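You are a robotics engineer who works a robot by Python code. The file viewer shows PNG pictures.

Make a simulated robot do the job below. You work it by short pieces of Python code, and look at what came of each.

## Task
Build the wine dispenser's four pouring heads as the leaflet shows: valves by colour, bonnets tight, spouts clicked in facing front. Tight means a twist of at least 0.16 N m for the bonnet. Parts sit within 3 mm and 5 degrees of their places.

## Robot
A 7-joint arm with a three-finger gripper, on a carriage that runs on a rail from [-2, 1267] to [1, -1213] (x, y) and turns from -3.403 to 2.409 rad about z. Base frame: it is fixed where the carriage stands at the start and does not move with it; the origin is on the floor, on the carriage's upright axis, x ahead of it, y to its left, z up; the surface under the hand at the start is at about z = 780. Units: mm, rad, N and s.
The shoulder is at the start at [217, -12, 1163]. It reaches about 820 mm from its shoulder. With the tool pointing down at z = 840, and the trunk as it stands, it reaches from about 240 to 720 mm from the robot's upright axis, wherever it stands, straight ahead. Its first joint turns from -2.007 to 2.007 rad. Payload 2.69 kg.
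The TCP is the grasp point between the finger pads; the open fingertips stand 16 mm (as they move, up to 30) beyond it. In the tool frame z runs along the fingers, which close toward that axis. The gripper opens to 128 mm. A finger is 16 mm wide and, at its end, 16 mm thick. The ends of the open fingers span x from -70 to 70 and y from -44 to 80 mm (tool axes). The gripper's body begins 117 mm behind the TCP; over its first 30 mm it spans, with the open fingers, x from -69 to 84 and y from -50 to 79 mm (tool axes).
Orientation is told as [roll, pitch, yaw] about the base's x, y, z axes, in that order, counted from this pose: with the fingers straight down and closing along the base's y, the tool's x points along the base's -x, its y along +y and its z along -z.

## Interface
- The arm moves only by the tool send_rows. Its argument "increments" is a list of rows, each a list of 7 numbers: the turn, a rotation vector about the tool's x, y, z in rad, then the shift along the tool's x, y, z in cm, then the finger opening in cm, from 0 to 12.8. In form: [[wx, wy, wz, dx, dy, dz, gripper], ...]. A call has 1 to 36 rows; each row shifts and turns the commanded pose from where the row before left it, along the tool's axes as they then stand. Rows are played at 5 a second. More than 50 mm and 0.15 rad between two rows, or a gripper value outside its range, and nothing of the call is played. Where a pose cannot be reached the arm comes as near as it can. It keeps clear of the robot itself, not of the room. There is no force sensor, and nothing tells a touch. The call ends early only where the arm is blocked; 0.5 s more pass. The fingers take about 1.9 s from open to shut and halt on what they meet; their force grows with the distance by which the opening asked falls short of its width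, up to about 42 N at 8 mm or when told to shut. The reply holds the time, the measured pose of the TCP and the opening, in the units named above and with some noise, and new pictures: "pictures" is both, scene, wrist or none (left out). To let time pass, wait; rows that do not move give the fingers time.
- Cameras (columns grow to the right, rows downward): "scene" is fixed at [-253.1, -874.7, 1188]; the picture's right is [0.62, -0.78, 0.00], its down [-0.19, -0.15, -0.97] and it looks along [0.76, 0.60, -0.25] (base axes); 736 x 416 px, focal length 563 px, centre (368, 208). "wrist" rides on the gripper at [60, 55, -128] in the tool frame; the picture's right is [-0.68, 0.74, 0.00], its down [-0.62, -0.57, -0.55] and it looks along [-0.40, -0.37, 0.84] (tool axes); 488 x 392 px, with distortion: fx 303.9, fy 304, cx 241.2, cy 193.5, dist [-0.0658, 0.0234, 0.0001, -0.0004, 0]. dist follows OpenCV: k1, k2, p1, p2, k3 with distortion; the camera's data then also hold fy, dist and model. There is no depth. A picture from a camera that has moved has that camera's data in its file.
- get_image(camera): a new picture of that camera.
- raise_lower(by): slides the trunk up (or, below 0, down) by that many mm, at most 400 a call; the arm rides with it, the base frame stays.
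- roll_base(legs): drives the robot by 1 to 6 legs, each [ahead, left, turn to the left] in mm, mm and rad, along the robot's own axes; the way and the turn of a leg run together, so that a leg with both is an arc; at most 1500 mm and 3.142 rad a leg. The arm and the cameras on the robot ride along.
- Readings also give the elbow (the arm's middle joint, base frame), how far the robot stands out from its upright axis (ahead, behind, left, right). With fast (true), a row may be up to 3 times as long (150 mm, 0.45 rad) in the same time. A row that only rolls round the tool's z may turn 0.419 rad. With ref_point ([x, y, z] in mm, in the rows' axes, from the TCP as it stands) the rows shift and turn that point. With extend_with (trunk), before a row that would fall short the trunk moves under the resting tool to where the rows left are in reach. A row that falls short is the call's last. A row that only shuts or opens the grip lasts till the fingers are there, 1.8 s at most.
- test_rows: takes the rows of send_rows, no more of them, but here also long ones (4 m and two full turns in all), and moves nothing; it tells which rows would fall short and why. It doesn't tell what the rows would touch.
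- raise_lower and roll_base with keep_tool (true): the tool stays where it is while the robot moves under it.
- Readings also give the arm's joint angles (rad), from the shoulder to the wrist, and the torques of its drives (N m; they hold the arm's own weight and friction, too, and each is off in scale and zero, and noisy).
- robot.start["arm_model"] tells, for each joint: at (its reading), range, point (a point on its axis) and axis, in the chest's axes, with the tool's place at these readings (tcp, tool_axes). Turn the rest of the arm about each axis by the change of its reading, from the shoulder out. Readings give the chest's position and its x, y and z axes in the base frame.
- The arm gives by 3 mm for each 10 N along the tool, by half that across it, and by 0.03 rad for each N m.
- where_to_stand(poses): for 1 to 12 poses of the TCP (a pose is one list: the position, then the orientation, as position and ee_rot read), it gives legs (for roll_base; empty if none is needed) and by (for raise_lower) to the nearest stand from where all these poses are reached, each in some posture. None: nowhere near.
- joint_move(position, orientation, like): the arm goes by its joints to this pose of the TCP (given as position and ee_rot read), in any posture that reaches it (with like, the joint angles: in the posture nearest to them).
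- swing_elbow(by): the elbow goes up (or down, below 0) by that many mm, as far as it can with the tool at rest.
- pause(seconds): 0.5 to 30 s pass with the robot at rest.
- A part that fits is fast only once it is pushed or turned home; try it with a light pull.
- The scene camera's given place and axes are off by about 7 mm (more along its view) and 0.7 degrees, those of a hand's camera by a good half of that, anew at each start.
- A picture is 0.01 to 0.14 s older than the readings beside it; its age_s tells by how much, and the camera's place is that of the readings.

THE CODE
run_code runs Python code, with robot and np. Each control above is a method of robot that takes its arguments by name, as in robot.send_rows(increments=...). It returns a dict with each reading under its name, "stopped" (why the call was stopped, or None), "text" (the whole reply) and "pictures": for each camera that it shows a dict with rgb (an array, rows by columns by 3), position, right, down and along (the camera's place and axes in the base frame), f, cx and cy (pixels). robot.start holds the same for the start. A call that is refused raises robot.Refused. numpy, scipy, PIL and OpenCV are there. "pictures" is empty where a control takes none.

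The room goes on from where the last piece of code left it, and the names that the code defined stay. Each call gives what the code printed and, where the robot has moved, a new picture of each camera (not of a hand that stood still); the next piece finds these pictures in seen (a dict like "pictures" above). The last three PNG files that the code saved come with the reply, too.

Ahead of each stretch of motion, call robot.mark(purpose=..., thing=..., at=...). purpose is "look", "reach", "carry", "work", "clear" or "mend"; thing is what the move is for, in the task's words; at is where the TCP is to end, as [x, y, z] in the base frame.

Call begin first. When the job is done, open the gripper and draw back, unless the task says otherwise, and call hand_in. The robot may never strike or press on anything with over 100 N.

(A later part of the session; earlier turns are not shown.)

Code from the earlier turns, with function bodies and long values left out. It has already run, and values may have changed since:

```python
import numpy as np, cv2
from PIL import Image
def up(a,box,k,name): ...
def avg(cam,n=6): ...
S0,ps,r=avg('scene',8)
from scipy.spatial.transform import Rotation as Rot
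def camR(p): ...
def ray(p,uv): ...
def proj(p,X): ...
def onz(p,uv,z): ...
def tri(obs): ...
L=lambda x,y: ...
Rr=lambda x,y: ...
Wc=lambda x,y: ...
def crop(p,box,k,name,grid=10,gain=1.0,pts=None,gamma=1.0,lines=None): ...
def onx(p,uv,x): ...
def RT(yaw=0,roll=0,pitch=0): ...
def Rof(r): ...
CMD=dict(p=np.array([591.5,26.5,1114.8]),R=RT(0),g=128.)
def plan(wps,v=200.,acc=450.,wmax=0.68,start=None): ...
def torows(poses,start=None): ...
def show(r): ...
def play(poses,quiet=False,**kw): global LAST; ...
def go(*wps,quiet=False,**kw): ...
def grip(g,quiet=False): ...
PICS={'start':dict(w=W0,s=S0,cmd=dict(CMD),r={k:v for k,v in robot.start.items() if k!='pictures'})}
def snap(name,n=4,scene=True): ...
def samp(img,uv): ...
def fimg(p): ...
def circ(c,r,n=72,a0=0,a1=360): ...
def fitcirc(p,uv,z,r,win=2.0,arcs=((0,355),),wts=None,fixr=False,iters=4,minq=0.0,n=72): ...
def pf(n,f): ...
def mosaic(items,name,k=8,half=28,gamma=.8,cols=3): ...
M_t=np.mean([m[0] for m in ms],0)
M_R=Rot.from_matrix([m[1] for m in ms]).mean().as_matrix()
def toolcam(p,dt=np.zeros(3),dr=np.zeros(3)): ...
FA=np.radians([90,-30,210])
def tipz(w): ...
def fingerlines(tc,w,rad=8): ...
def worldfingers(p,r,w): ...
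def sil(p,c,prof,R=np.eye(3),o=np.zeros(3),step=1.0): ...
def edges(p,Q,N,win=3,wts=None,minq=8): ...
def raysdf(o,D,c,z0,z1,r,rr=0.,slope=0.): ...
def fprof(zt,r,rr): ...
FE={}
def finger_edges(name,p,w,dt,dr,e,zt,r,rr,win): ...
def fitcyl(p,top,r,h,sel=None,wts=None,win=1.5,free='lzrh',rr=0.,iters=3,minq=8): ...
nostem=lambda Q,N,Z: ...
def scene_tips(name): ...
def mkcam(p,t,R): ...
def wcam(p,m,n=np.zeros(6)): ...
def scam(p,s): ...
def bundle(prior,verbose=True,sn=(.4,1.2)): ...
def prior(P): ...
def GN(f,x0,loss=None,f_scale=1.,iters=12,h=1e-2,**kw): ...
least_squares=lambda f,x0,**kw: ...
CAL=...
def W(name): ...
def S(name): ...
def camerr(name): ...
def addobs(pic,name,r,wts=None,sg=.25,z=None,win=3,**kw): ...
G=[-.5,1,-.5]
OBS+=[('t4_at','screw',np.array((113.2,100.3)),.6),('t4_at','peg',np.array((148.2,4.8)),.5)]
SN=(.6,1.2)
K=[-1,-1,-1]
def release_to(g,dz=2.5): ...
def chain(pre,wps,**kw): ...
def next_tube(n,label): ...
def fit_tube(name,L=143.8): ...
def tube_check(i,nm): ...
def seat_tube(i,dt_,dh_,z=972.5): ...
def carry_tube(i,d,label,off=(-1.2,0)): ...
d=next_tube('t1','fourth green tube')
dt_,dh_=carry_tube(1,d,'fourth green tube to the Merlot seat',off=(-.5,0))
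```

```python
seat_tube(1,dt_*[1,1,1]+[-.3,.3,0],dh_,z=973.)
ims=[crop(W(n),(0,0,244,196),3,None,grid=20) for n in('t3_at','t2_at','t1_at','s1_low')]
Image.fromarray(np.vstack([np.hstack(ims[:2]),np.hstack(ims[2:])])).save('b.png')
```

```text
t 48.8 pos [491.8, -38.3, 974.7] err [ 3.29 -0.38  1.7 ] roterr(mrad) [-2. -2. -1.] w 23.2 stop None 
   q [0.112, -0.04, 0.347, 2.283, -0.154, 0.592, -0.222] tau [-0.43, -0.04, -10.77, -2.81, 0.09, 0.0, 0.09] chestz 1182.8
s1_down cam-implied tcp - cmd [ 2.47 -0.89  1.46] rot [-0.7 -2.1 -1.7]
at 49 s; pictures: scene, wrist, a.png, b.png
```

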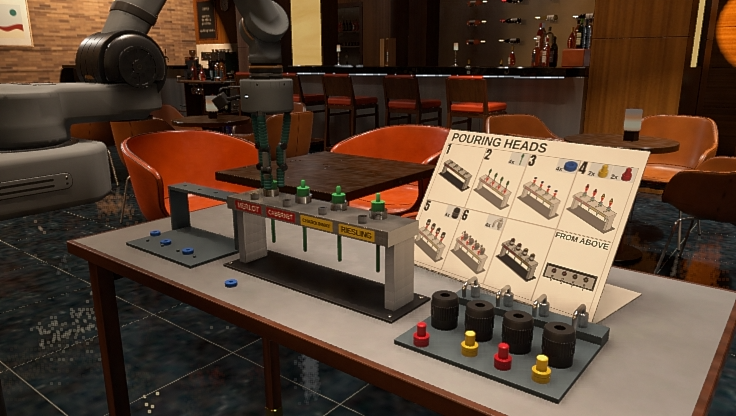

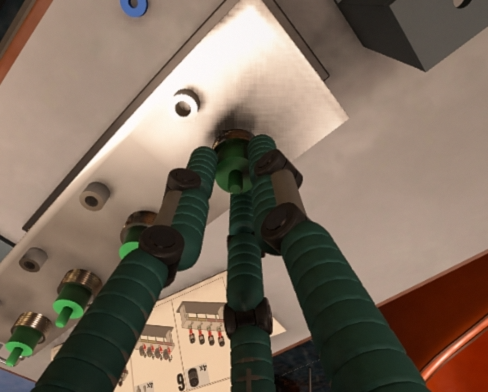

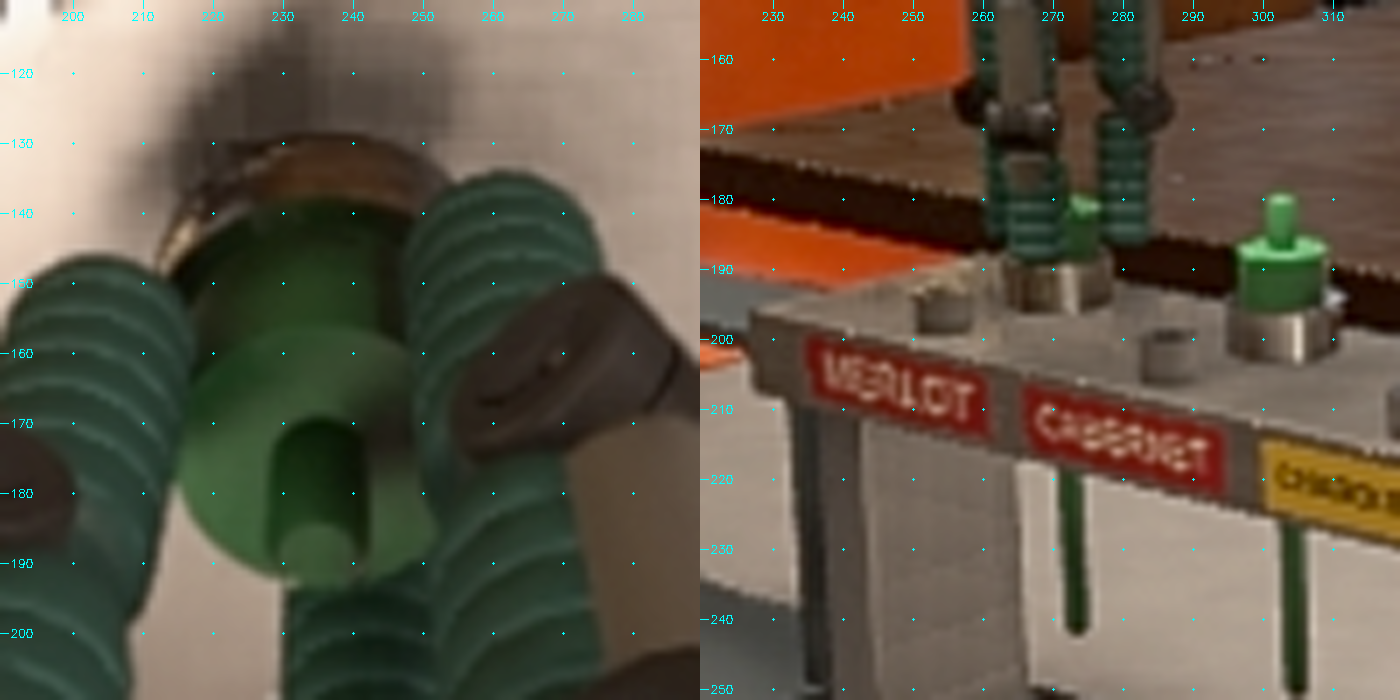

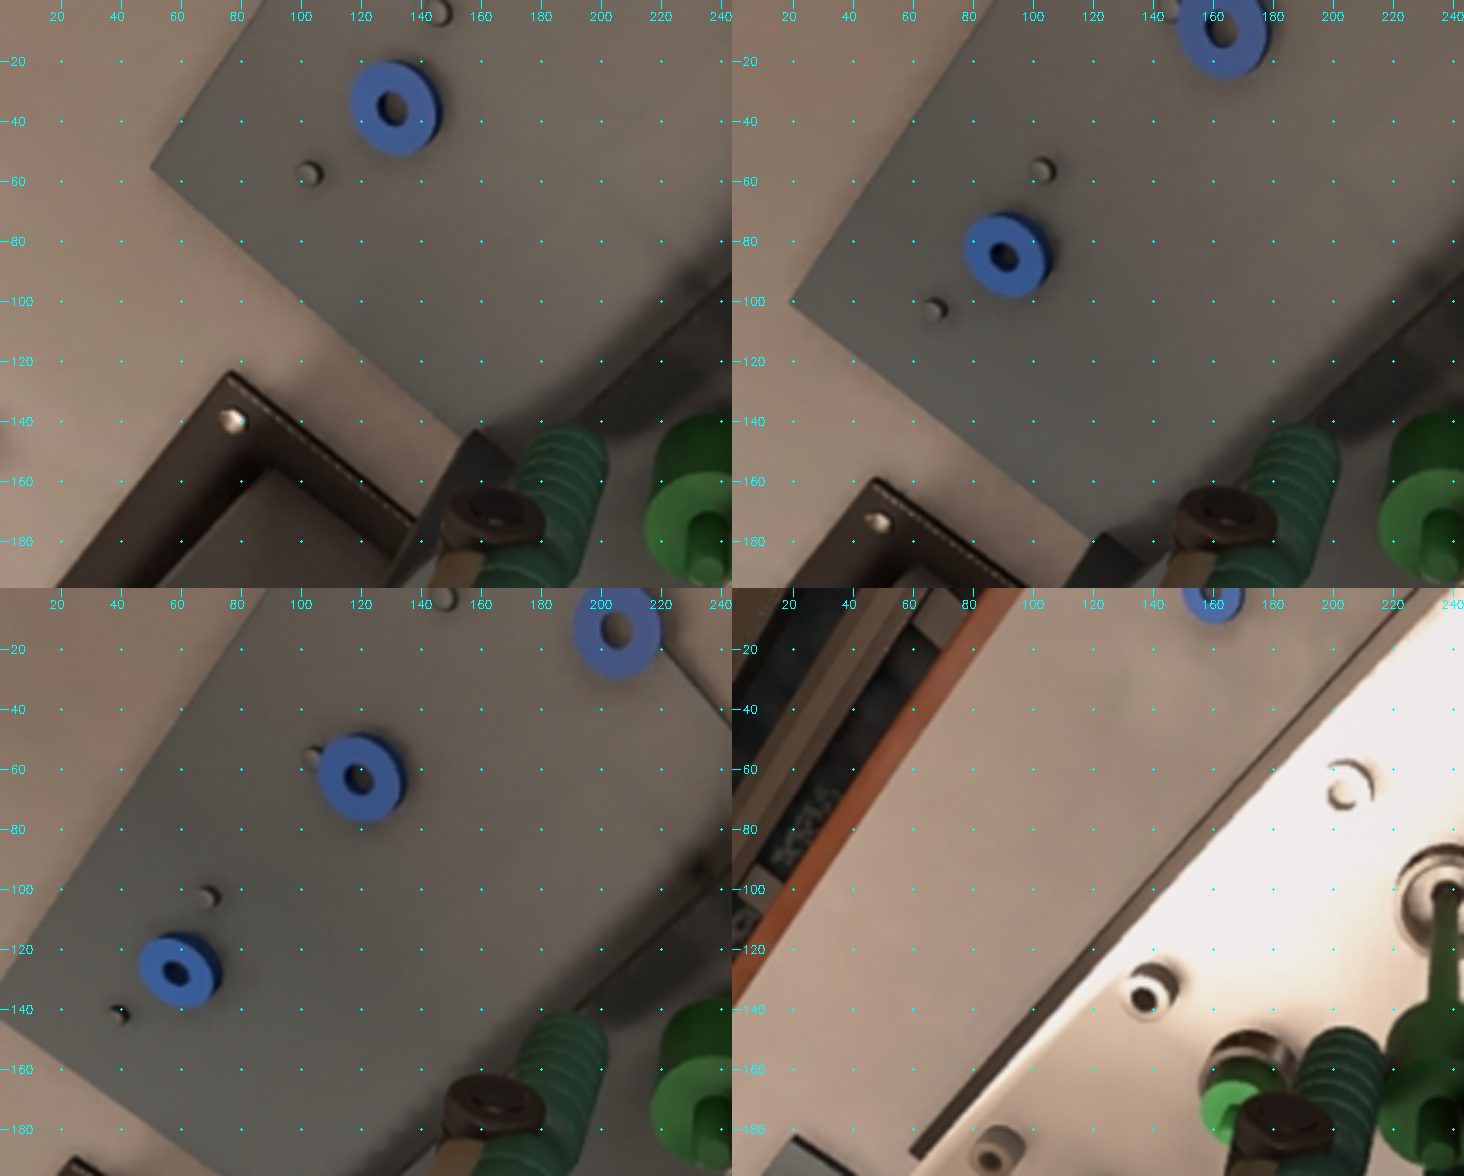

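```python
B=[-.6,0,1]
Sc=scam(S0,CAL['s'])
for nm,uv in dict(ring1=(154.7,231.7),ring2=(165.3,240.3),ring3=(187.5,249.5)).items():
    f=fitcyl(Sc,onz(Sc,uv,792.5),11.7,7.5,free='lz');pf(nm,f);CAL['pts'][nm]=f['c'];OBS.append(('S',nm,f['uv'],.4))
CAL['pts']['ring3']=onz(W('t3_at'),(130.5,35.7),792.5);CAL['pts']['ring2']=onz(W('t1_at'),(119.5,63),792.5);CAL['pts']['ring1']=onz(W('t1_at'),(205,14),792.5)
it=[addobs(p,n,11.8,B,win=2) for p,n in [('t3_at','ring3'),('t2_at','ring3'),('t1_at','ring3'),('t2_at','ring2'),('t1_at','ring2'),('t1_at','ring1'),('t4_hover','ring4'),('t4_at','ring4'),('s1_low','ring4'),('s1_down','ring4')]]
mosaic(it,'a.png',k=6,half=22,cols=5)
for i in (2,3,4): CAL['pts']['h%d'%i]=CAL['pts']['seat%d'%i]*[1,1,0]+[0,0,958]
it=[addobs(p,n,11.8,G,win=2.5) for p,n in [('s1_down','h3'),('s1_down','h4'),('s1_low','h3'),('s1_low','h4'),('s2_down','h4'),('s2_low','h4')]]
it+=[addobs(p,n,4.95,K,sg=.15) for p,n in [('s4_down','hole3'),('s3_down','hole2'),('s2_down','hole1')]]
it+=[addobs(p,n,4.05,K,sg=.3,win=2) for p,n in [('s1_down','sock2'),('s2_down','sock3'),('s3_down','sock4'),('s1_low','sock2'),('s2_low','sock3'),('s3_low','sock4')]]
mosaic(it,'b.png',k=6,half=22,cols=5)
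OBS+=[('t3_at','peg',np.array((102.3,57.3)),.5),('t2_at','peg',np.array((66.7,102.7)),.5),('t3_at','screw',np.array((77,139.5)),.6)]
bundle(prior,sn=SN)
```

```text
ring1 c [445.11 332.84 793.07] r 11.70 uv [154.71 231.47] med 0.24 52
ring2 c [422.04 253.57 792.06] r 11.70 uv [164.87 240.53] med 0.47 51
ring3 c [415.45 157.18 792.86] r 11.70 uv [187.25 249.37] med 0.32 61
t3_at ring3 c [410.77 148.89 792.5 ] r 11.96 uv [130.46  35.97] med 0.08 71
t2_at ring3 c [410.2  148.02 792.5 ] r 12.02 uv [90.35 85.27] med 0.08 71
t1_at ring3 c [410.46 147.67 792.5 ] r 12.01 uv [ 58.26 128.06] med 0.05 71
t2_at ring2 c [416.18 242.88 792.5 ] r 12.03 uv [162.62   9.19] med 0.04 46
t1_at ring2 c [416.46 242.46 792.5 ] r 11.99 uv [119.18  63.49] med 0.05 71
t1_at ring1 c [441.02 325.86 792.5 ] r 11.97 uv [205.13  13.55] med 0.04 54
t4_hover ring4 c [365.49 -53.25 787.79] r 11.72 uv [24.1  92.05] med 0.14 71
t4_at ring4 c [365.73 -52.84 787.79] r 11.72 uv [  9.24 109.59] med 0.06 52
s1_low ring4 c [365.33 -53.74 787.79] r 11.66 uv [159.06   0.27] med 0.11 34
s1_down ring4 c [366.73 -52.91 787.79] r 11.84 uv [132.53   1.79] med 0.06 36
s1_down h3 c [ 489.56 -216.2   958.  ] r 11.70 uv [ 67.8  308.69] med 0.11 67
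s1_down h4 c [ 489.62 -304.51  958.  ] r 11.68 uv [ 18.56 348.43] med 0.13 68
s1_low h3 c [ 489.02 -218.03  958.  ] r 11.73 uv [113.39 223.79] med 0.11 64
s1_low h4 c [ 489.07 -306.95  958.  ] r 11.75 uv [ 70.96 262.89] med 0.13 67
s2_down h4 c [ 490.34 -310.03  958.  ] r 11.95 uv [ 67.76 309.2 ] med 0.12 67
s2_low h4 c [ 489.31 -307.85  958.  ] r 11.77 uv [113.86 225.93] med 0.10 64
s4_down hole3 c [ 489.85 -217.66  929.85] r 5.11 uv [361.21  51.29] med 0.05 71
s3_down hole2 c [ 491.46 -128.3   929.85] r 5.10 uv [362.05  51.28] med 0.02 71
s2_down hole1 c [490.87 -38.12 929.84] r 5.14 uv [361.61  49.55] med 0.02 71
s1_down sock2 c [ 447.48 -127.5   941.44] r 4.18 uv [ 90.95 200.85] med 0.03 71
s2_down sock3 c [ 447.55 -219.92  941.4 ] r 4.24 uv [ 90.5  201.57] med 0.06 71
s3_down sock4 c [ 448.66 -309.13  941.4 ] r 4.26 uv [ 91.37 202.87] med 0.04 71
s1_low sock2 c [ 446.66 -128.45  941.44] r 4.02 uv [136.87 136.83] med 0.05 71
s2_low sock3 c [ 446.79 -218.9   941.4 ] r 3.99 uv [137.08 139.49] med 0.06 65
s3_low sock4 c [ 446.75 -309.22  941.4 ] r 4.02 uv [135.88 138.57] med 0.06 63
mount [ 0.94  2.18 -0.08 -3.03  1.11 -7.39] +- [0.26 0.24 0.67 1.36 1.58 0.67]
scene [ 3.59  1.56  4.53 -4.13 10.95  0.84] +- [2.65 1.28 2.39 1.34 2.53 1.58]
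fing [ 8.09  7.8   2.45 16.18 29.92]
 noise s1_down [-0.67 -0.27  0.89 -0.57  0.65 -0.03]
 noise s1_low [ 0.42 -0.41  0.56 -0.51 -0.52 -0.11]
 noise s2_down [-0.48  0.08 -1.4   0.37  0.19  0.77]
 noise s2_low [ 0.12  0.6  -0.05  0.45 -0.16 -0.39]
 noise s3_down [-1.4   0.14 -0.36  0.05  0.1  -0.12]
 noise s3_hover [-0.19  0.44 -0.08  0.24  0.12  0.16]
 noise s3_low [ 0.96  0.05 -0.57  0.19 -0.56 -0.29]
 noise s4_down [ 0.19 -0.49 -0.02 -0.09 -0.03 -0.07]
 noise s4_hover [ 0.16 -0.13 -0.12 -0.07 -0.12 -0.25]
 noise s4_in [ 0.23 -0.08  0.33 -0.01 -0.12  0.01]
 noise start [-0.06  0.02  0.17  0.24 -0.31 -0.43]
 noise t1_at [-0.29 -0.42 -0.11 -0.21 -0.11  0.36]
 noise t2_at [ 0.52  0.47 -0.19  0.32 -0.92  0.48]
 noise t3_at [-0.04  0.16 -0.07  0.22  0.   -0.23]
 noise t4_at [ 0.77 -0.07  0.22 -0.81  0.88 -0.1 ]
 noise t4_hover [-0.56 -0.06  0.43 -0.24  0.24  0.01]
  h3 [ 489.44 -218.43  957.67] +- [0.44 1.29 1.23]
  h4 [ 489.61 -307.92  957.53] +- [0.41 1.13 1.08]
  hole1 [489.76 -38.3  929.97] +- [0.25 0.26 0.75]
  hole2 [ 489.87 -128.24  929.97] +- [0.25 0.25 0.75]
  hole3 [ 489.98 -218.18  929.96] +- [0.27 0.29 0.75]
  hole4 [ 490.1  -308.12  929.97] +- [0.32 0.35 0.75]
  peg [404.44 116.59 790.37] +- [0.45 0.47 1.04]
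  ring1 [441.46 326.01 795.15] +- [0.45 0.48 1.29]
  ring2 [417.21 243.47 795.27] +- [0.43 0.45 1.12]
  ring3 [411.48 149.88 795.51] +- [0.42 0.48 1.01]
  ring4 [365.8  -53.51 787.5 ] +- [0.46 0.44 0.88]
  screw [431.33  29.66 787.4 ] +- [0.51 0.63 1.04]
  seat1 [489.75 -38.3  943.64] +- [0.25 0.26 0.72]
  seat2 [ 489.87 -128.24  943.63] +- [0.25 0.25 0.72]
  seat3 [ 489.98 -218.18  943.65] +- [0.27 0.29 0.72]
  seat4 [ 490.1  -308.12  943.64] +- [0.32 0.35 0.72]
  sock1 [446.8  -38.38 941.71] +- [0.27 0.26 0.72]
  sock2 [ 446.91 -128.33  941.72] +- [0.25 0.26 0.72]
  sock3 [ 447.03 -218.27  941.69] +- [0.27 0.29 0.72]
  sock4 [ 447.15 -308.21  941.72] +- [0.3  0.36 0.72]
  t1 [514.11 296.57 927.99] +- [0.33 0.34 0.71]
  t2 [514.1 236.5 928. ] +- [0.31 0.29 0.71]
  t3 [514.16 176.47 927.98] +- [0.29 0.3  0.71]
  t4 [514.22 116.46 928.  ] +- [0.29 0.35 0.71]
big [('S', 'sock1', array([-0.2 , -0.88]))]
tips [ 0.04 -0.19 -0.18  0.55  0.2  -0.12 -0.11  0.09] prior [-0.1  0.1 -0.1 -0.  -0.1  0.  -0.1  0.1 -0.2  0.2 -0.   0.1  0.   0.   0.1 -0.2  0.1  0.1  0.   0.   0.   0.  -0.1 -0.   0.  -0.1  0.1 -0.   0.1  0.1 -0.
  0.  -0.1  0.  -0.   0.1  0.  -0.2 -0.5  0.1]
at 49 s; pictures: a.png, b.png
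```

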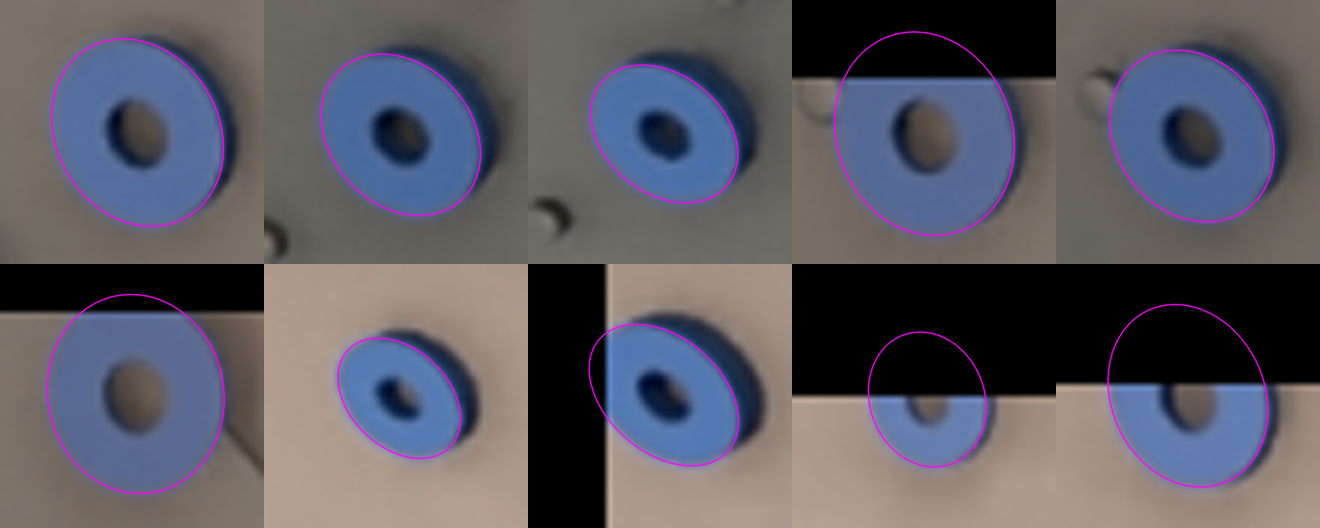

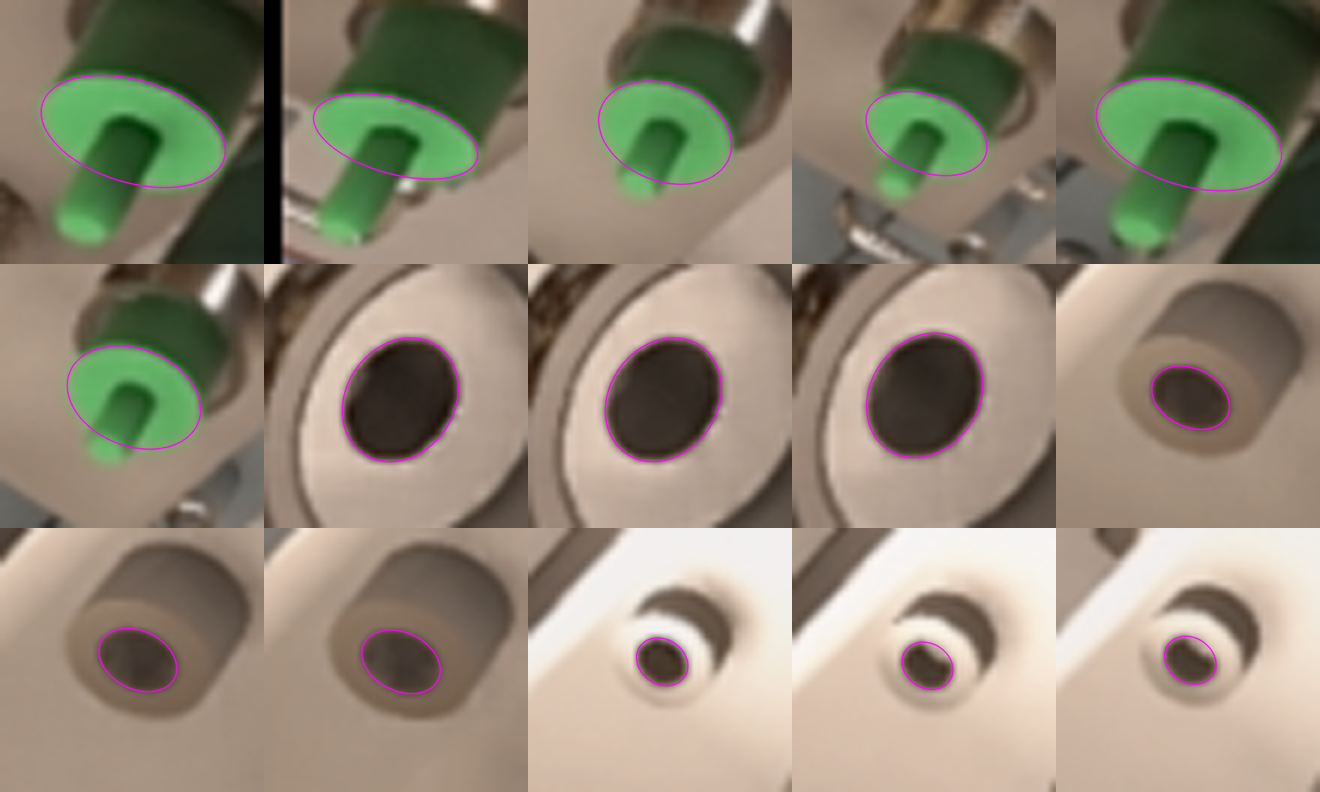

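```python
it=[]
for p,n in [('t3_at','ring3'),('t1_at','ring2'),('t1_at','ring1'),('t4_at','ring4'),('t1_at','ring3')]:
    w=W(p);X=CAL['pts'][n]
    f=fitcirc(w,proj(w,X),X[2],4.2,wts=[.6,0,-1]);pf(n+' bore',f)
    g=fitcirc(w,proj(w,X),X[2],11.8,wts=B);pf(n+' outer',g)
    h=fitcyl(w,g['c'],g['r'],8,free='h',sel=lambda Q,N,Z:Z<-6,wts=[-1,-1,0]);print('  h',h['h'])
    it.append((w,f['uv'],[f['line'],h['line']]))
for p,n in [('t4_at','t3'),('t3_at','t2'),('t2_at','t1'),('t4_at','t4'),('t4_hover','t4')]:
    w=W(p);X=CAL['pts'][n]
    g=fitcirc(w,proj(w,X),X[2],11.8,wts=G)
    h=fitcyl(w,g['c']+[0,0,14],3.8,14,free='zr',win=2.5);print(' stem r,h',h['r'],h['c'][2]-X[2])
    it.append((w,h['uv'],[h['line']]))
mosaic(it,'a.png',k=7,half=20,cols=5)
s=S('s1_down')
for i in (2,3,4):
    X=CAL['pts']['seat%d'%i]*[1,1,0]+[0,0,958+14]
    h=fitcyl(s,X,3.8,12,free='lzr',sel=lambda Q,N,Z:N[:,1]<.3);print(h['c'],h['r'])
```

```text
ring3 bore c [411.55 149.88 795.51] r 4.22 uv [130.42  35.94] med 0.04 71
ring3 outer c [411.59 149.88 795.51] r 11.82 uv [130.46  35.97] med 0.07 71
  h 7.8839292220846975
ring2 bore c [417.23 243.48 795.27] r 4.20 uv [119.16  63.49] med 0.04 71
ring2 outer c [417.24 243.49 795.27] r 11.86 uv [119.18  63.49] med 0.05 71
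  h 7.816042217126959
ring1 bore c [441.48 325.99 795.15] r 4.31 uv [205.13  13.6 ] med 0.04 71
ring1 outer c [441.46 326.01 795.15] r 11.86 uv [205.13  13.55] med 0.04 54
  h 26.84396463988255
ring4 bore c [365.83 -53.52 787.5 ] r 4.10 uv [  9.22 109.69] med 0.04 71
ring4 outer c [365.79 -53.41 787.5 ] r 11.74 uv [  9.24 109.59] med 0.06 52
  h 7.355786287735744
ring3 bore c [411.43 149.87 795.51] r 4.15 uv [ 58.26 128.1 ] med 0.06 71
ring3 outer c [411.41 149.9  795.51] r 11.87 uv [ 58.26 128.07] med 0.06 71
  h 7.6919528672362825
 stem r,h 3.9112419466432247 14.101144406071285
 stem r,h 3.8689556835267958 13.79679485010331
 stem r,h 3.8875426340977426 13.846134176082046
 stem r,h 3.853759787137495 13.720691461287629
 stem r,h 4.021918391911124 14.800041974845726
[ 490.   -128.36  971.85] 3.521823366884126
[ 489.78 -217.95  971.99] 4.27766862859447
[ 489.71 -307.61  972.7 ] 3.3948302935306076
at 49 s; pictures: a.png
```

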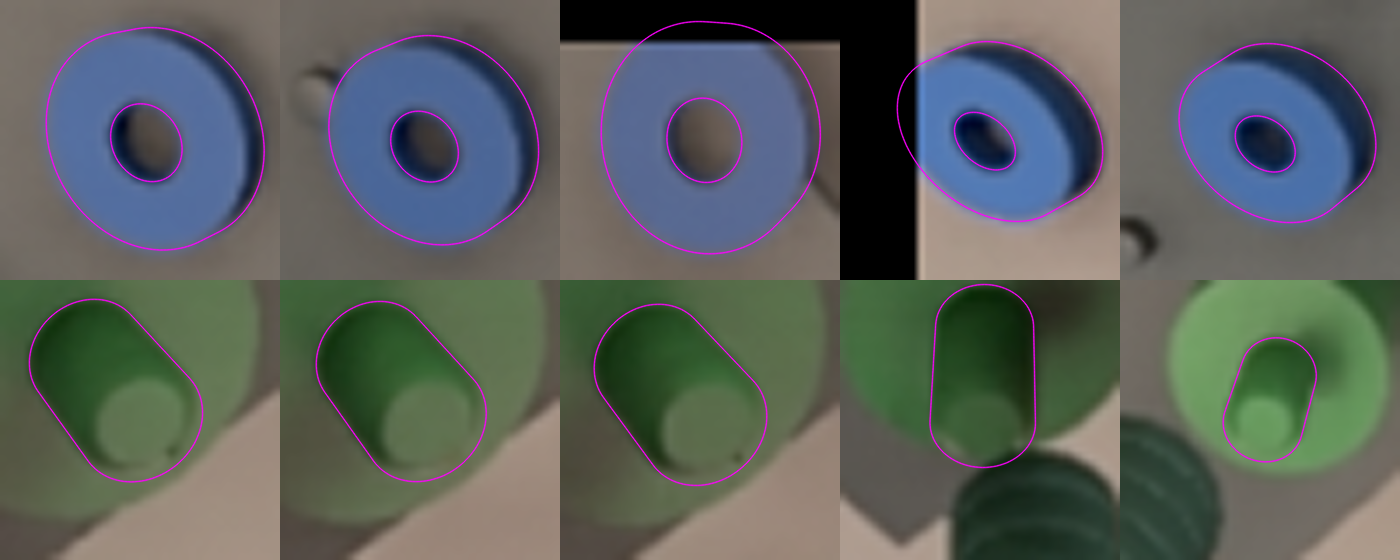

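```python
def remount():
    global M_t,M_R
    ts=[];Rs=[]
    for k_,d in PICS.items():
        R=Rof(d['r']);Rs.append(R.T@camR(d['w']))
    MR=Rot.from_matrix(Rs).mean().as_matrix()
    for k_,d in PICS.items():
        R=Rof(d['r']);ts.append(R.T@(d['w']['position']-d['r']['position']))
    print('n',len(ts),'t',np.mean(ts,0),'sd',np.std(ts,0),'rot sd',np.std([Rot.from_matrix(R@MR.T).as_rotvec()*1000 for R in Rs],0),'change',np.mean(ts,0)-M_t,Rot.from_matrix(MR@M_R.T).as_rotvec()*1000)
    CAL['m'][:3]+=M_t-np.mean(ts,0);CAL['m'][3:]-=Rot.from_matrix(MR@M_R.T).as_rotvec()*1000
    M_t=np.mean(ts,0);M_R=MR
remount();bundle(prior,sn=SN)
for n in PICS:
    if n in CAL['noise']:
        w=W(n);d=PICS[n];print(n.ljust(9),'true-cmd',w['tcp']-d['cmd']['p'],'read-true',d['r']['position']-w['tcp'],'rot true-cmd',(Rot.from_matrix(w['Rt']@d['cmd']['R'].T).as_rotvec()*1000).round(1))
def fit_tipz(name,w):
    m=CAL['m'];fg=CAL['fing'];p=PICS[name]['w'];x=np.array([tipz(w),w])
    for win in (3,2):
        finger_edges('tmp',p,x[1],m[:3],m[3:]/1000,fg[0],x[0],fg[1],fg[2],win);tc=toolcam(p,m[:3],m[3:]/1000);Es=FE['tmp'][2]
        f=lambda x:np.concatenate([raysdf(tc['position'],ray(tc,E),(x[1]/2+fg[0])*np.array([np.cos(a),np.sin(a)]),x[0]-60,x[0],fg[1],fg[2])/.2 for a,E in zip(FA,Es) if len(E)])
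        x=GN(f,x,loss='s').x
    print(name,'tip z, width',x,[len(E) for E in Es])
fit_tipz('t2_at',40);fit_tipz('t1_at',40);fit_tipz('s4_hover',23.5);fit_tipz('s1_low',23.5);fit_tipz('t4_hover',52)
```

```text
n 17 t [  59.38   54.95 -128.18] sd [0.73 0.66 0.88] rot sd [0.95 1.95 1.39] change [ 0.58 -0.77 -0.37] [-0.37 -1.25  0.49]
mount [ 0.44  2.92  0.29 -2.94  1.68 -7.78] +- [0.27 0.24 0.67 1.36 1.58 0.67]
scene [ 4.12  2.09  4.49 -4.17 11.31  1.  ] +- [2.66 1.28 2.39 1.34 2.53 1.59]
fing [ 8.1   7.8   2.47 16.16 29.89]
 noise s1_down [-0.71 -0.28  0.9  -0.56  0.64 -0.07]
 noise s1_low [ 0.43 -0.41  0.56 -0.51 -0.55 -0.11]
 noise s2_down [-0.49  0.07 -1.39  0.37  0.2   0.76]
 noise s2_low [ 0.16  0.6  -0.04  0.45 -0.18 -0.41]
 noise s3_down [-1.39  0.13 -0.34  0.05  0.1  -0.13]
 noise s3_hover [-0.12  0.43 -0.08  0.25  0.08  0.12]
 noise s3_low [ 1.02  0.04 -0.56  0.2  -0.58 -0.32]
 noise s4_down [ 0.22 -0.5  -0.01 -0.09 -0.04 -0.08]
 noise s4_hover [ 0.26 -0.14 -0.11 -0.06 -0.18 -0.29]
 noise s4_in [ 0.31 -0.08  0.34 -0.   -0.16 -0.03]
 noise start [-0.05  0.06  0.14  0.29 -0.35 -0.45]
 noise t1_at [-0.4  -0.43 -0.13 -0.19 -0.08  0.33]
 noise t2_at [ 0.43  0.47 -0.2   0.33 -0.89  0.45]
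 noise t3_at [-0.11  0.16 -0.08  0.23  0.02 -0.26]
 noise t4_at [ 0.7  -0.07  0.23 -0.78  0.92 -0.19]
 noise t4_hover [-0.61 -0.05  0.43 -0.24  0.2  -0.17]
  h3 [ 489.89 -217.67  957.3 ] +- [0.44 1.29 1.23]
  h4 [ 490.09 -307.17  957.16] +- [0.41 1.13 1.08]
  hole1 [490.13 -37.56 929.56] +- [0.25 0.26 0.75]
  hole2 [ 490.27 -127.5   929.56] +- [0.25 0.25 0.75]
  hole3 [ 490.4  -217.44  929.55] +- [0.27 0.29 0.75]
  hole4 [ 490.54 -307.39  929.56] +- [0.32 0.35 0.75]
  peg [404.73 117.29 790.04] +- [0.45 0.47 1.04]
  ring1 [441.7  326.71 794.79] +- [0.45 0.48 1.29]
  ring2 [417.47 244.17 794.92] +- [0.43 0.45 1.12]
  ring3 [411.78 150.58 795.17] +- [0.42 0.48 1.01]
  ring4 [366.11 -52.84 787.18] +- [0.46 0.44 0.88]
  screw [431.64  30.37 787.04] +- [0.51 0.63 1.04]
  seat1 [490.13 -37.57 943.27] +- [0.25 0.26 0.72]
  seat2 [ 490.27 -127.5   943.26] +- [0.25 0.25 0.72]
  seat3 [ 490.41 -217.45  943.28] +- [0.27 0.29 0.72]
  seat4 [ 490.54 -307.39  943.27] +- [0.32 0.35 0.72]
  sock1 [447.19 -37.65 941.35] +- [0.27 0.26 0.72]
  sock2 [ 447.33 -127.6   941.36] +- [0.25 0.26 0.72]
  sock3 [ 447.47 -217.55  941.33] +- [0.27 0.29 0.72]
  sock4 [ 447.61 -307.49  941.37] +- [0.3  0.36 0.72]
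  t1 [514.42 297.32 927.6 ] +- [0.33 0.34 0.71]
  t2 [514.43 237.25 927.6 ] +- [0.31 0.29 0.71]
  t3 [514.51 177.22 927.58] +- [0.29 0.3  0.71]
  t4 [514.58 117.21 927.61] +- [0.29 0.35 0.71]
big [('S', 'sock1', array([-0.19, -0.88]))]
tips [ 0.04 -0.21 -0.19  0.59  0.2  -0.13 -0.11  0.11] prior [-0.1  0.1 -0.1 -0.  -0.1  0.  -0.1  0.1 -0.2  0.2 -0.   0.1  0.   0.   0.1 -0.2  0.1  0.1  0.  -0.   0.   0.  -0.1 -0.   0.  -0.1  0.1 -0.   0.1  0.  -0.
  0.  -0.1  0.  -0.   0.1  0.  -0.2 -0.4 -0. ]
start     true-cmd [1.15 0.76 0.09] read-true [-0.35 -0.96  0.01] rot true-cmd [-1.3  0.8  0.6]
t4_hover  true-cmd [0.19 0.85 0.64] read-true [ 0.11 -0.55  0.26] rot true-cmd [-1.4  1.5 -0.3]
t4_at     true-cmd [-0.05  0.47 -0.62] read-true [ 0.25  0.13 -0.98] rot true-cmd [-2.6  2.2 -1.6]
s4_hover  true-cmd [ 1.2   0.87 -0.29] read-true [-0.1   0.23  0.19] rot true-cmd [ 0.3 -0.6 -0.1]
s4_in     true-cmd [ 1.62 -0.17 -1.2 ] read-true [-1.02  0.27  2.5 ] rot true-cmd [ 0.2  0.7 -1.2]
s4_down   true-cmd [0.45 1.09 2.72] read-true [ 0.45 -0.99 -0.22] rot true-cmd [-3.  -2.5 -3.1]
t3_at     true-cmd [0.7  0.64 0.33] read-true [-0.79  0.17 -0.23] rot true-cmd [-1.5  0.2 -1.3]
s3_hover  true-cmd [ 2.87  1.19 -0.11] read-true [ 0.26 -0.57 -0.79] rot true-cmd [ 0.4 -0.7 -2. ]
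s3_low    true-cmd [ 2.66  0.15 -0.06] read-true [ 0.07  0.46 -0.04] rot true-cmd [-1.6 -0.1 -2.4]
s3_down   true-cmd [1.87 0.2  1.83] read-true [ 0.04  0.32 -0.23] rot true-cmd [-3.1 -1.1 -1.6]
t2_at     true-cmd [ 1.01 -0.14 -0.26] read-true [ 0.38 -0.28  0.56] rot true-cmd [-1.7  2.3 -0.9]
s2_low    true-cmd [1.4  0.65 0.23] read-true [-1.04 -0.48  0.37] rot true-cmd [ 0.6  0.6 -0.4]
s2_down   true-cmd [1.68 0.5  1.94] read-true [0.23 0.07 0.36] rot true-cmd [-1.6 -1.3 -1.4]
t1_at     true-cmd [-0.03  0.28  2.04] read-true [ 1.05  1.44 -1.44] rot true-cmd [-2.5 -0.2 -0.6]
s1_low    true-cmd [2.12 0.1  1.44] read-true [-0.53 -0.4   0.36] rot true-cmd [-2.5 -1.3 -1.5]
s1_down   true-cmd [ 2.22 -0.41  1.93] read-true [ 1.08  0.03 -0.23] rot true-cmd [-1.6 -0.3 -1.2]
t2_at tip z, width [30.16 40.02] [0, 0, 80]
t1_at tip z, width [30.16 40.08] [0, 0, 83]
s4_hover tip z, width [29.15 22.04] [37, 42, 19]
s1_low tip z, width [29.05 22.1 ] [37, 40, 29]
t4_hover tip z, width [29.89 52.01] [64, 35, 92]
at 49 s; pictures: none, as the robot has not moved
```

```python
dd=np.array([1.2,.4,0]);CMD['p']=CMD['p']+dd
for d_ in PICS.values(): d_['cmd']['p']=d_['cmd']['p']+dd
def locate(pic,obs,free={},extra=None):
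    """pose of the hand at a picture from landmarks. obs: (name,uv,sigma[,r_meas,z_used,r_true]); free: name->(sx,sy,sz) points allowed to shift"""
    d=PICS[pic];p=d['w'];fn=list(free)
    def f(x):
        w=wcam(p,CAL['m'],x[:6]);P=dict(CAL['pts'])
        for i,n in enumerate(fn): P[n]=P[n]+x[6+3*i:9+3*i]
        o=[(proj(w,P[n])-uv)/sg for n,uv,sg in obs]
        o+=[x[:3]/.6,x[3:6]/1.2,(w['tcp']-d['r']['position'])/.6,Rot.from_matrix(w['Rt']@Rof(d['r']).T).as_rotvec()*1000/1.3]
        o+=[x[6+3*i:9+3*i]/free[n] for i,n in enumerate(fn)]
        if extra: o.append(np.array(extra(w,P),float))
        return np.concatenate(o)
    ob=GN(f,np.zeros(6+3*len(fn)),loss='s',f_scale=2.);x=ob.x;CAL['noise'][pic]=x[:6]
    P={n:CAL['pts'][n]+x[6+3*i:9+3*i] for i,n in enumerate(fn)}
    print(' locate',pic,'res',(ob.fun[:2*len(obs)]).round(1),'true-cmd',W(pic)['tcp']-d['cmd']['p'],'rot',(Rot.from_matrix(W(pic)['Rt']@d['cmd']['R'].T).as_rotvec()*1000).round(1))
    return P
def meas(pic,name,r,wts=None,win=3,**kw):
    w=W(pic);X=CAL['pts'][name];f=fitcirc(w,proj(w,X),X[2],r,wts=wts,win=win,**kw);pf(' '+name,f);f['item']=(w,f['uv'],[f['line']]);f['dist']=np.linalg.norm(f['c']-w['position']);return f
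def ring_check(n,pic):
    snap(pic);f=meas(pic,n,11.85,B,win=5);g=meas(pic,n,4.2,[.6,0,-1],win=4)
    P=locate(pic,[(n,(f['uv']+g['uv'])/2,.15)],{n:np.array([.5,.5,.5])},extra=lambda w,P:[(np.linalg.norm(P[n]-w['position'])-f['dist']*11.85/f['r'])/1.2])
    w=W(pic);d=P[n]-w['tcp'];print('ring - tcp',d,'ring',P[n]);mosaic([(w,f['uv'],[f['line'],g['line']])],'a.png',half=60,k=6,cols=1);return d
X=CAL['pts']['ring4'];p=CMD['p'].copy()
wps=[dict(p=[p[0],p[1],1018],v=150,r=14),dict(p=[X[0],X[1],1010],v=200,r=45),dict(p=[X[0],X[1],816],v=200)]
pre=release_to(40);ps=chain(pre,wps)
print(robot.test_rows(increments=torows(ps))['text'])
```

```text
every row is in reach
at 49 s; pictures: scene, wrist
```

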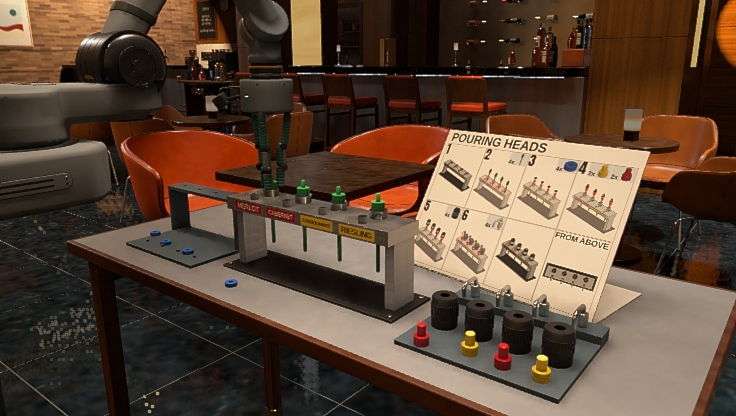

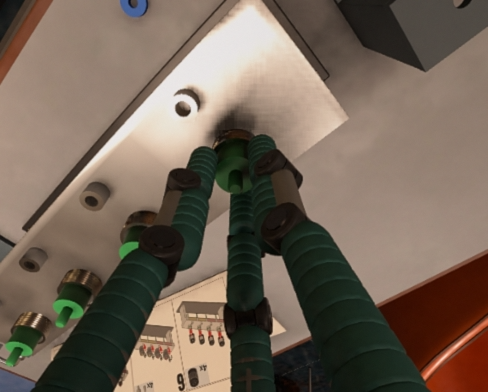

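```python
robot.mark(purpose='clear',thing='seated green tube',at=[p[0],p[1],1012])
play(pre,quiet=True)
robot.mark(purpose='reach',thing='first blue seal',at=[X[0],X[1],810])
go(*wps)
d=ring_check('ring4','r4_at')
```

```text
t 53.3 pos [366.8, -53.7, 816.2] err [ 0.69 -0.86  0.2 ] roterr(mrad) [-2. -2. -1.] w 40.0 stop None 
   q [1.11, -1.468, 0.902, 2.372, 0.054, -0.154, 0.382] tau [0.13, -0.5, -14.81, -0.57, -0.08, -0.06, 0.08] chestz 1181.3
 ring4 c [365.97 -52.46 787.18] r 11.76 uv [236.88 166.05] med 0.08 71
 ring4 c [366.03 -52.51 787.18] r 4.31 uv [236.87 166.18] med 0.03 71
 locate r4_at res [-0.  -0.1] true-cmd [-0.04 -0.44 -0.02] rot [-1.6 -1.8 -0.2]
ring - tcp [  0.31   0.37 -28.84] ring [366.38 -52.91 787.14]
at 53 s; pictures: scene, wrist, a.png
```

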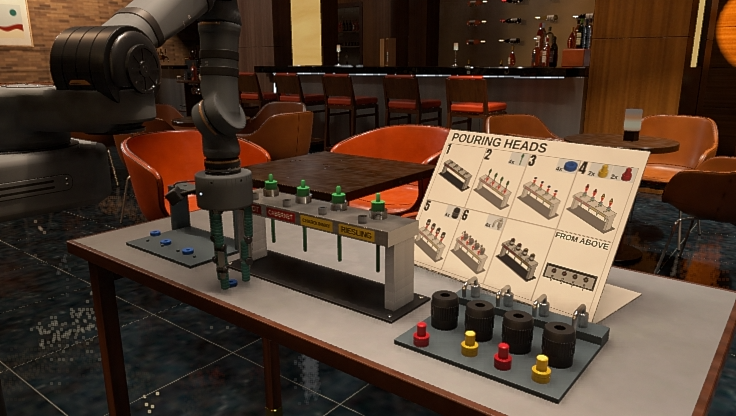

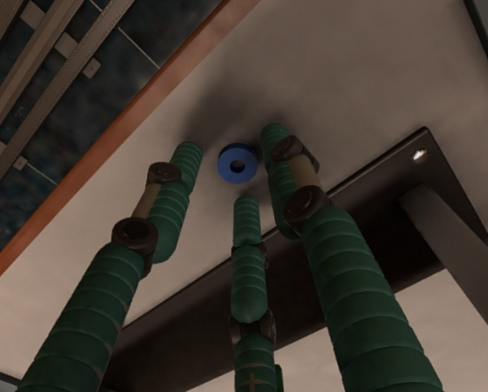

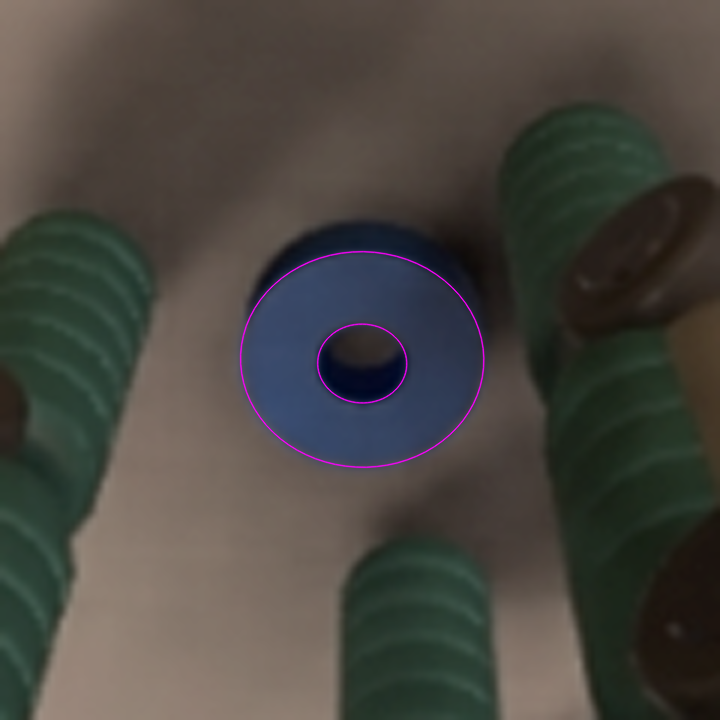

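```python
for i in (1,2):CAL['pts']['h%d'%i]=CAL['pts']['seat%d'%i]*[1,1,0]+[0,0,957.4]
def ring_grab(d,dz=22.9):
    p=CMD['p']+[d[0],d[1],d[2]+dz];R=CMD['R']
    r=play([(CMD['p']*.4+p*.6,R,CMD['g']),(p,R,CMD['g']),(p,R,17.),(p,R,17.)]);return r
def ring_carry(i,label,z=1008.5):
    H=CAL['pts']['h%d'%i];p=CMD['p'].copy()
    robot.mark(purpose='carry',thing=label,at=[H[0],H[1],988])
    go(dict(p=[p[0],p[1],p[2]+25],v=90,r=5),dict(p=[p[0],p[1],1030],v=220,r=45),dict(p=[H[0],H[1],1034],R=RT(0),v=230,r=15),dict(p=[H[0],H[1],z],v=60))
    nm='r%d_hover'%i;snap(nm);w=W(nm);s=S(nm);c=proj(s,H)
    a=crop(w,(190,110,290,210),7,None,gamma=.8);b=crop(s,(c[0]-35,c[1]-45,c[0]+35,c[1]+25),10,None,gamma=.8)
    Image.fromarray(np.hstack([a,b])).save('a.png');return nm
r=ring_grab(d);assert 20<r['gripper_width']<27
nm=ring_carry(4,'first blue seal to the Riesling stem')
```

```text
t 55.1 pos [365.8, -51.8, 810.3] err [-0.61  0.67  0.24] roterr(mrad) [-2. -2.  1.] w 22.5 stop None 
   q [1.11, -1.468, 0.925, 2.36, 0.056, -0.166, 0.386] tau [-0.26, -0.33, -14.41, -0.83, 0.01, 0.0, 0.06] chestz 1181.3
t 58.8 pos [490.0, -308.2, 1010.3] err [-0.09 -1.03  1.8 ] roterr(mrad) [-2. -2. -1.] w 22.5 stop None 
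   q [1.201, -0.791, 0.625, 1.567, -0.302, 1.11, -0.709] tau [0.21, -0.64, -18.05, -4.54, 0.02, 0.04, 0.05] chestz 1184.0
at 59 s; pictures: scene, wrist, a.png
```

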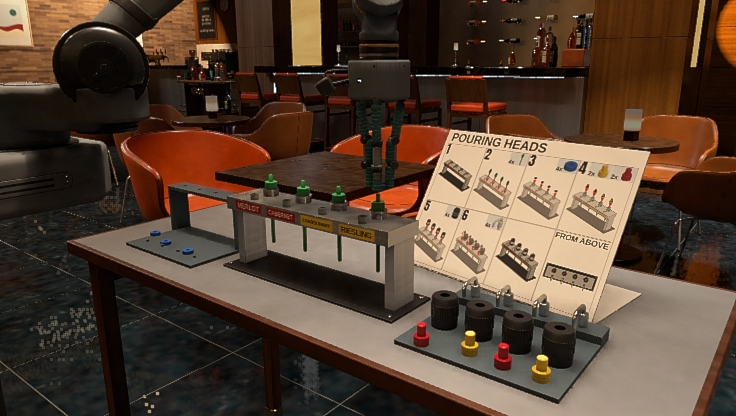

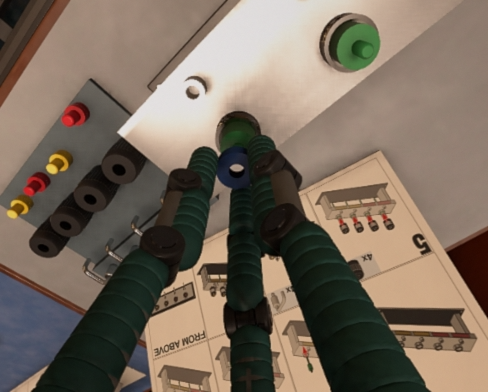

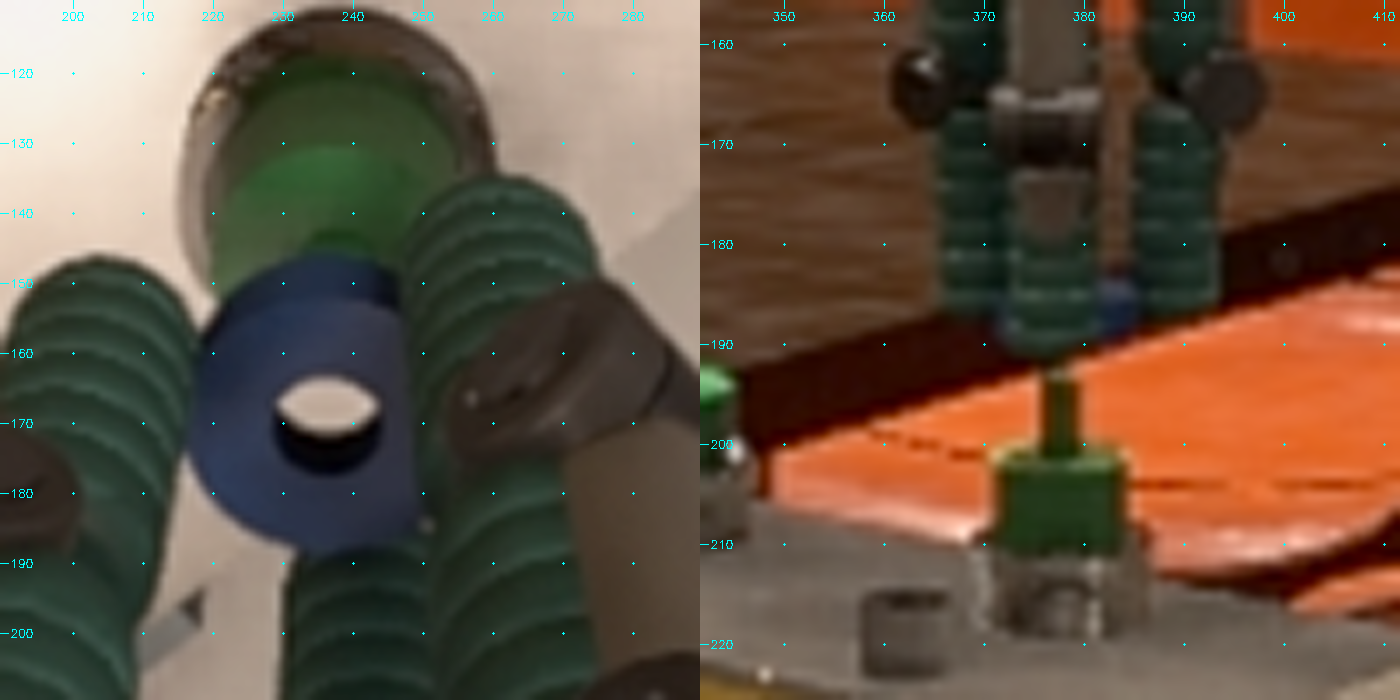

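```python
def held_circle(pic,ztool,r,wts,arcs=((0,355),),win=2.5,fixr=False):
    w=W(pic);c=w['tcp']+w['Rt']@[0,0,ztool];f=fitcirc(w,proj(w,c),c[2],r,wts=wts,win=win,arcs=arcs,fixr=fixr)
    # where the ray through the centre passes the tool axis
    o=w['Rt'].T@(w['position']-w['tcp']);dr=w['Rt'].T@ray(w,f['uv']);t=-(o[:2]@dr[:2])/(dr[:2]@dr[:2]);q=o+t*dr
    print(' held circle r %.2f'%f['r'],'in tool at nominal z',w['Rt'].T@(f['c']-w['tcp']),'closest to axis',q);f['q']=q;f['item']=(w,f['uv'],[f['line']]);return f
def stem_align(i,pic,hname='h'):
    obs=[];it=[];free={}
    n='h%d'%i
    f=meas(pic,n,11.8,[-.3,1,0],win=2.5,arcs=((75,215),),fixr=True);obs.append((n,f['uv'],.25));it.append(f['item']);free[n]=np.array([.5,.5,.05])
    CAL['pts']['base%d'%i]=CAL['pts']['hole%d'%i].copy()
    f=meas(pic,'base%d'%i,16,[-1,-1,-1],win=2.5,arcs=((70,200),));it.append(f['item'])
    if i>1:
        m='h%d'%(i-1);f=meas(pic,m,11.8,G,win=3);obs.append((m,f['uv'],.2));it.append(f['item']);free[m]=np.array([.4,.4,.05])
    f=meas(pic,'sock%d'%i,4.1,K,win=2);it.append(f['item'])
    if f['rms']<.12: obs.append(('sock%d'%i,f['uv'],.5))
    P=locate(pic,obs,free)
    g=held_circle(pic,22.9,4.2,None);it.append(g['item'])
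    mosaic(it,'a.png',k=6,half=24,cols=5)
    w=W(pic);rb=w['tcp']+w['Rt']@[0,0,30.9]
    s=S(pic);h=fitcyl(s,P[n],11.8,13,free='l',sel=lambda Q,N,Z:np.abs(N[:,0])>.9);print(' scene: head shift',h['c']-P[n])
    print('head',P[n],'ring bottom',rb,'head - ring',P[n]-rb);return P[n]-rb
d=stem_align(4,nm)
```

```text
h4 c [ 490.79 -307.47  957.16] r 11.80 uv [237.67 147.64] med 0.07 20
 base4 c [ 491.14 -307.62  929.56] r 15.88 uv [238.19 132.05] med 0.03 26
 h3 c [ 490.45 -217.9   957.3 ] r 11.77 uv [357.91  47.17] med 0.03 71
 sock4 c [ 448.13 -307.77  941.37] r 4.21 uv [192.19  92.1 ] med 0.06 71
 locate r4_hover res [-0.  -0.1 -0.1  0.   0.3 -0. ] true-cmd [ 0.37 -1.24  1.13] rot [-1.8 -1.6 -0.9]
 held circle r 4.45 in tool at nominal z [ 0.1   0.35 22.9 ] closest to axis [-0.13  0.13 23.48]
 scene: head shift [-0.31  0.41  0.  ]
head [ 490.26 -307.26  957.17] ring bottom [ 490.5  -308.47  978.73] head - ring [ -0.24   1.21 -21.56]
at 59 s; pictures: a.png
```

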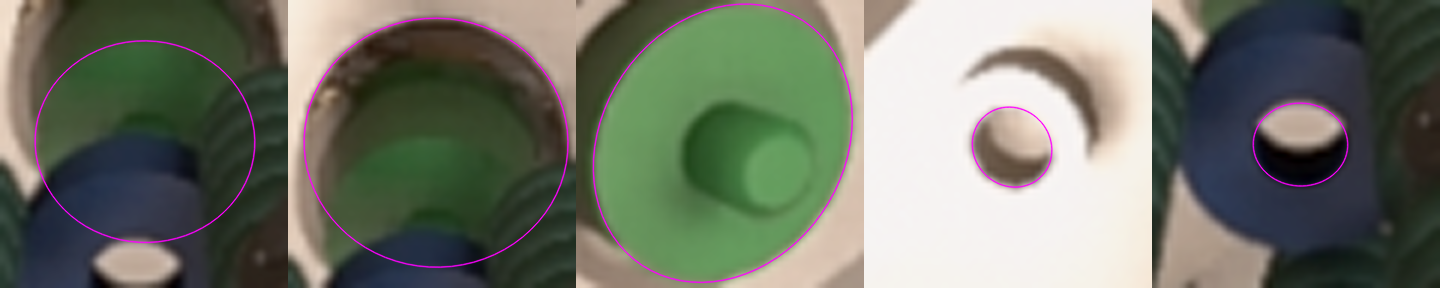

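```python
def look(nm,X,box=(190,110,290,210)):
    snap(nm);w=W(nm);s=S(nm);c=proj(s,X)
    a=crop(w,box,700/(box[3]-box[1]),None,gamma=.8);b=crop(s,(int(c[0])-35,int(c[1])-45,int(c[0])+35,int(c[1])+25),10,None,gamma=.8)
    h=min(len(a),len(b));Image.fromarray(np.hstack([a[:h],b[:h]])).save('a.png');camerr(nm)
p=CMD['p']+[-.3,1.3,0]
go(dict(p=p+[0,0,-2.5],v=15,r=1),dict(p=p+[0,0,-12],v=20))
look('r4_in',CAL['pts']['h4'])
```

```text
t 60.0 pos [490.2, -307.9, 996.7] err [ 0.41 -2.03  0.2 ] roterr(mrad) [-2. -2. -1.] w 22.5 stop None 
   q [1.229, -0.831, 0.649, 1.569, -0.291, 1.079, -0.686] tau [0.02, -0.75, -18.13, -4.4, 0.01, -0.04, 0.07] chestz 1181.6
r4_in cam-implied tcp - cmd [ 0.25 -1.42  0.25] rot [-1.1 -1.1 -1.6]
at 60 s; pictures: scene, wrist, a.png
```

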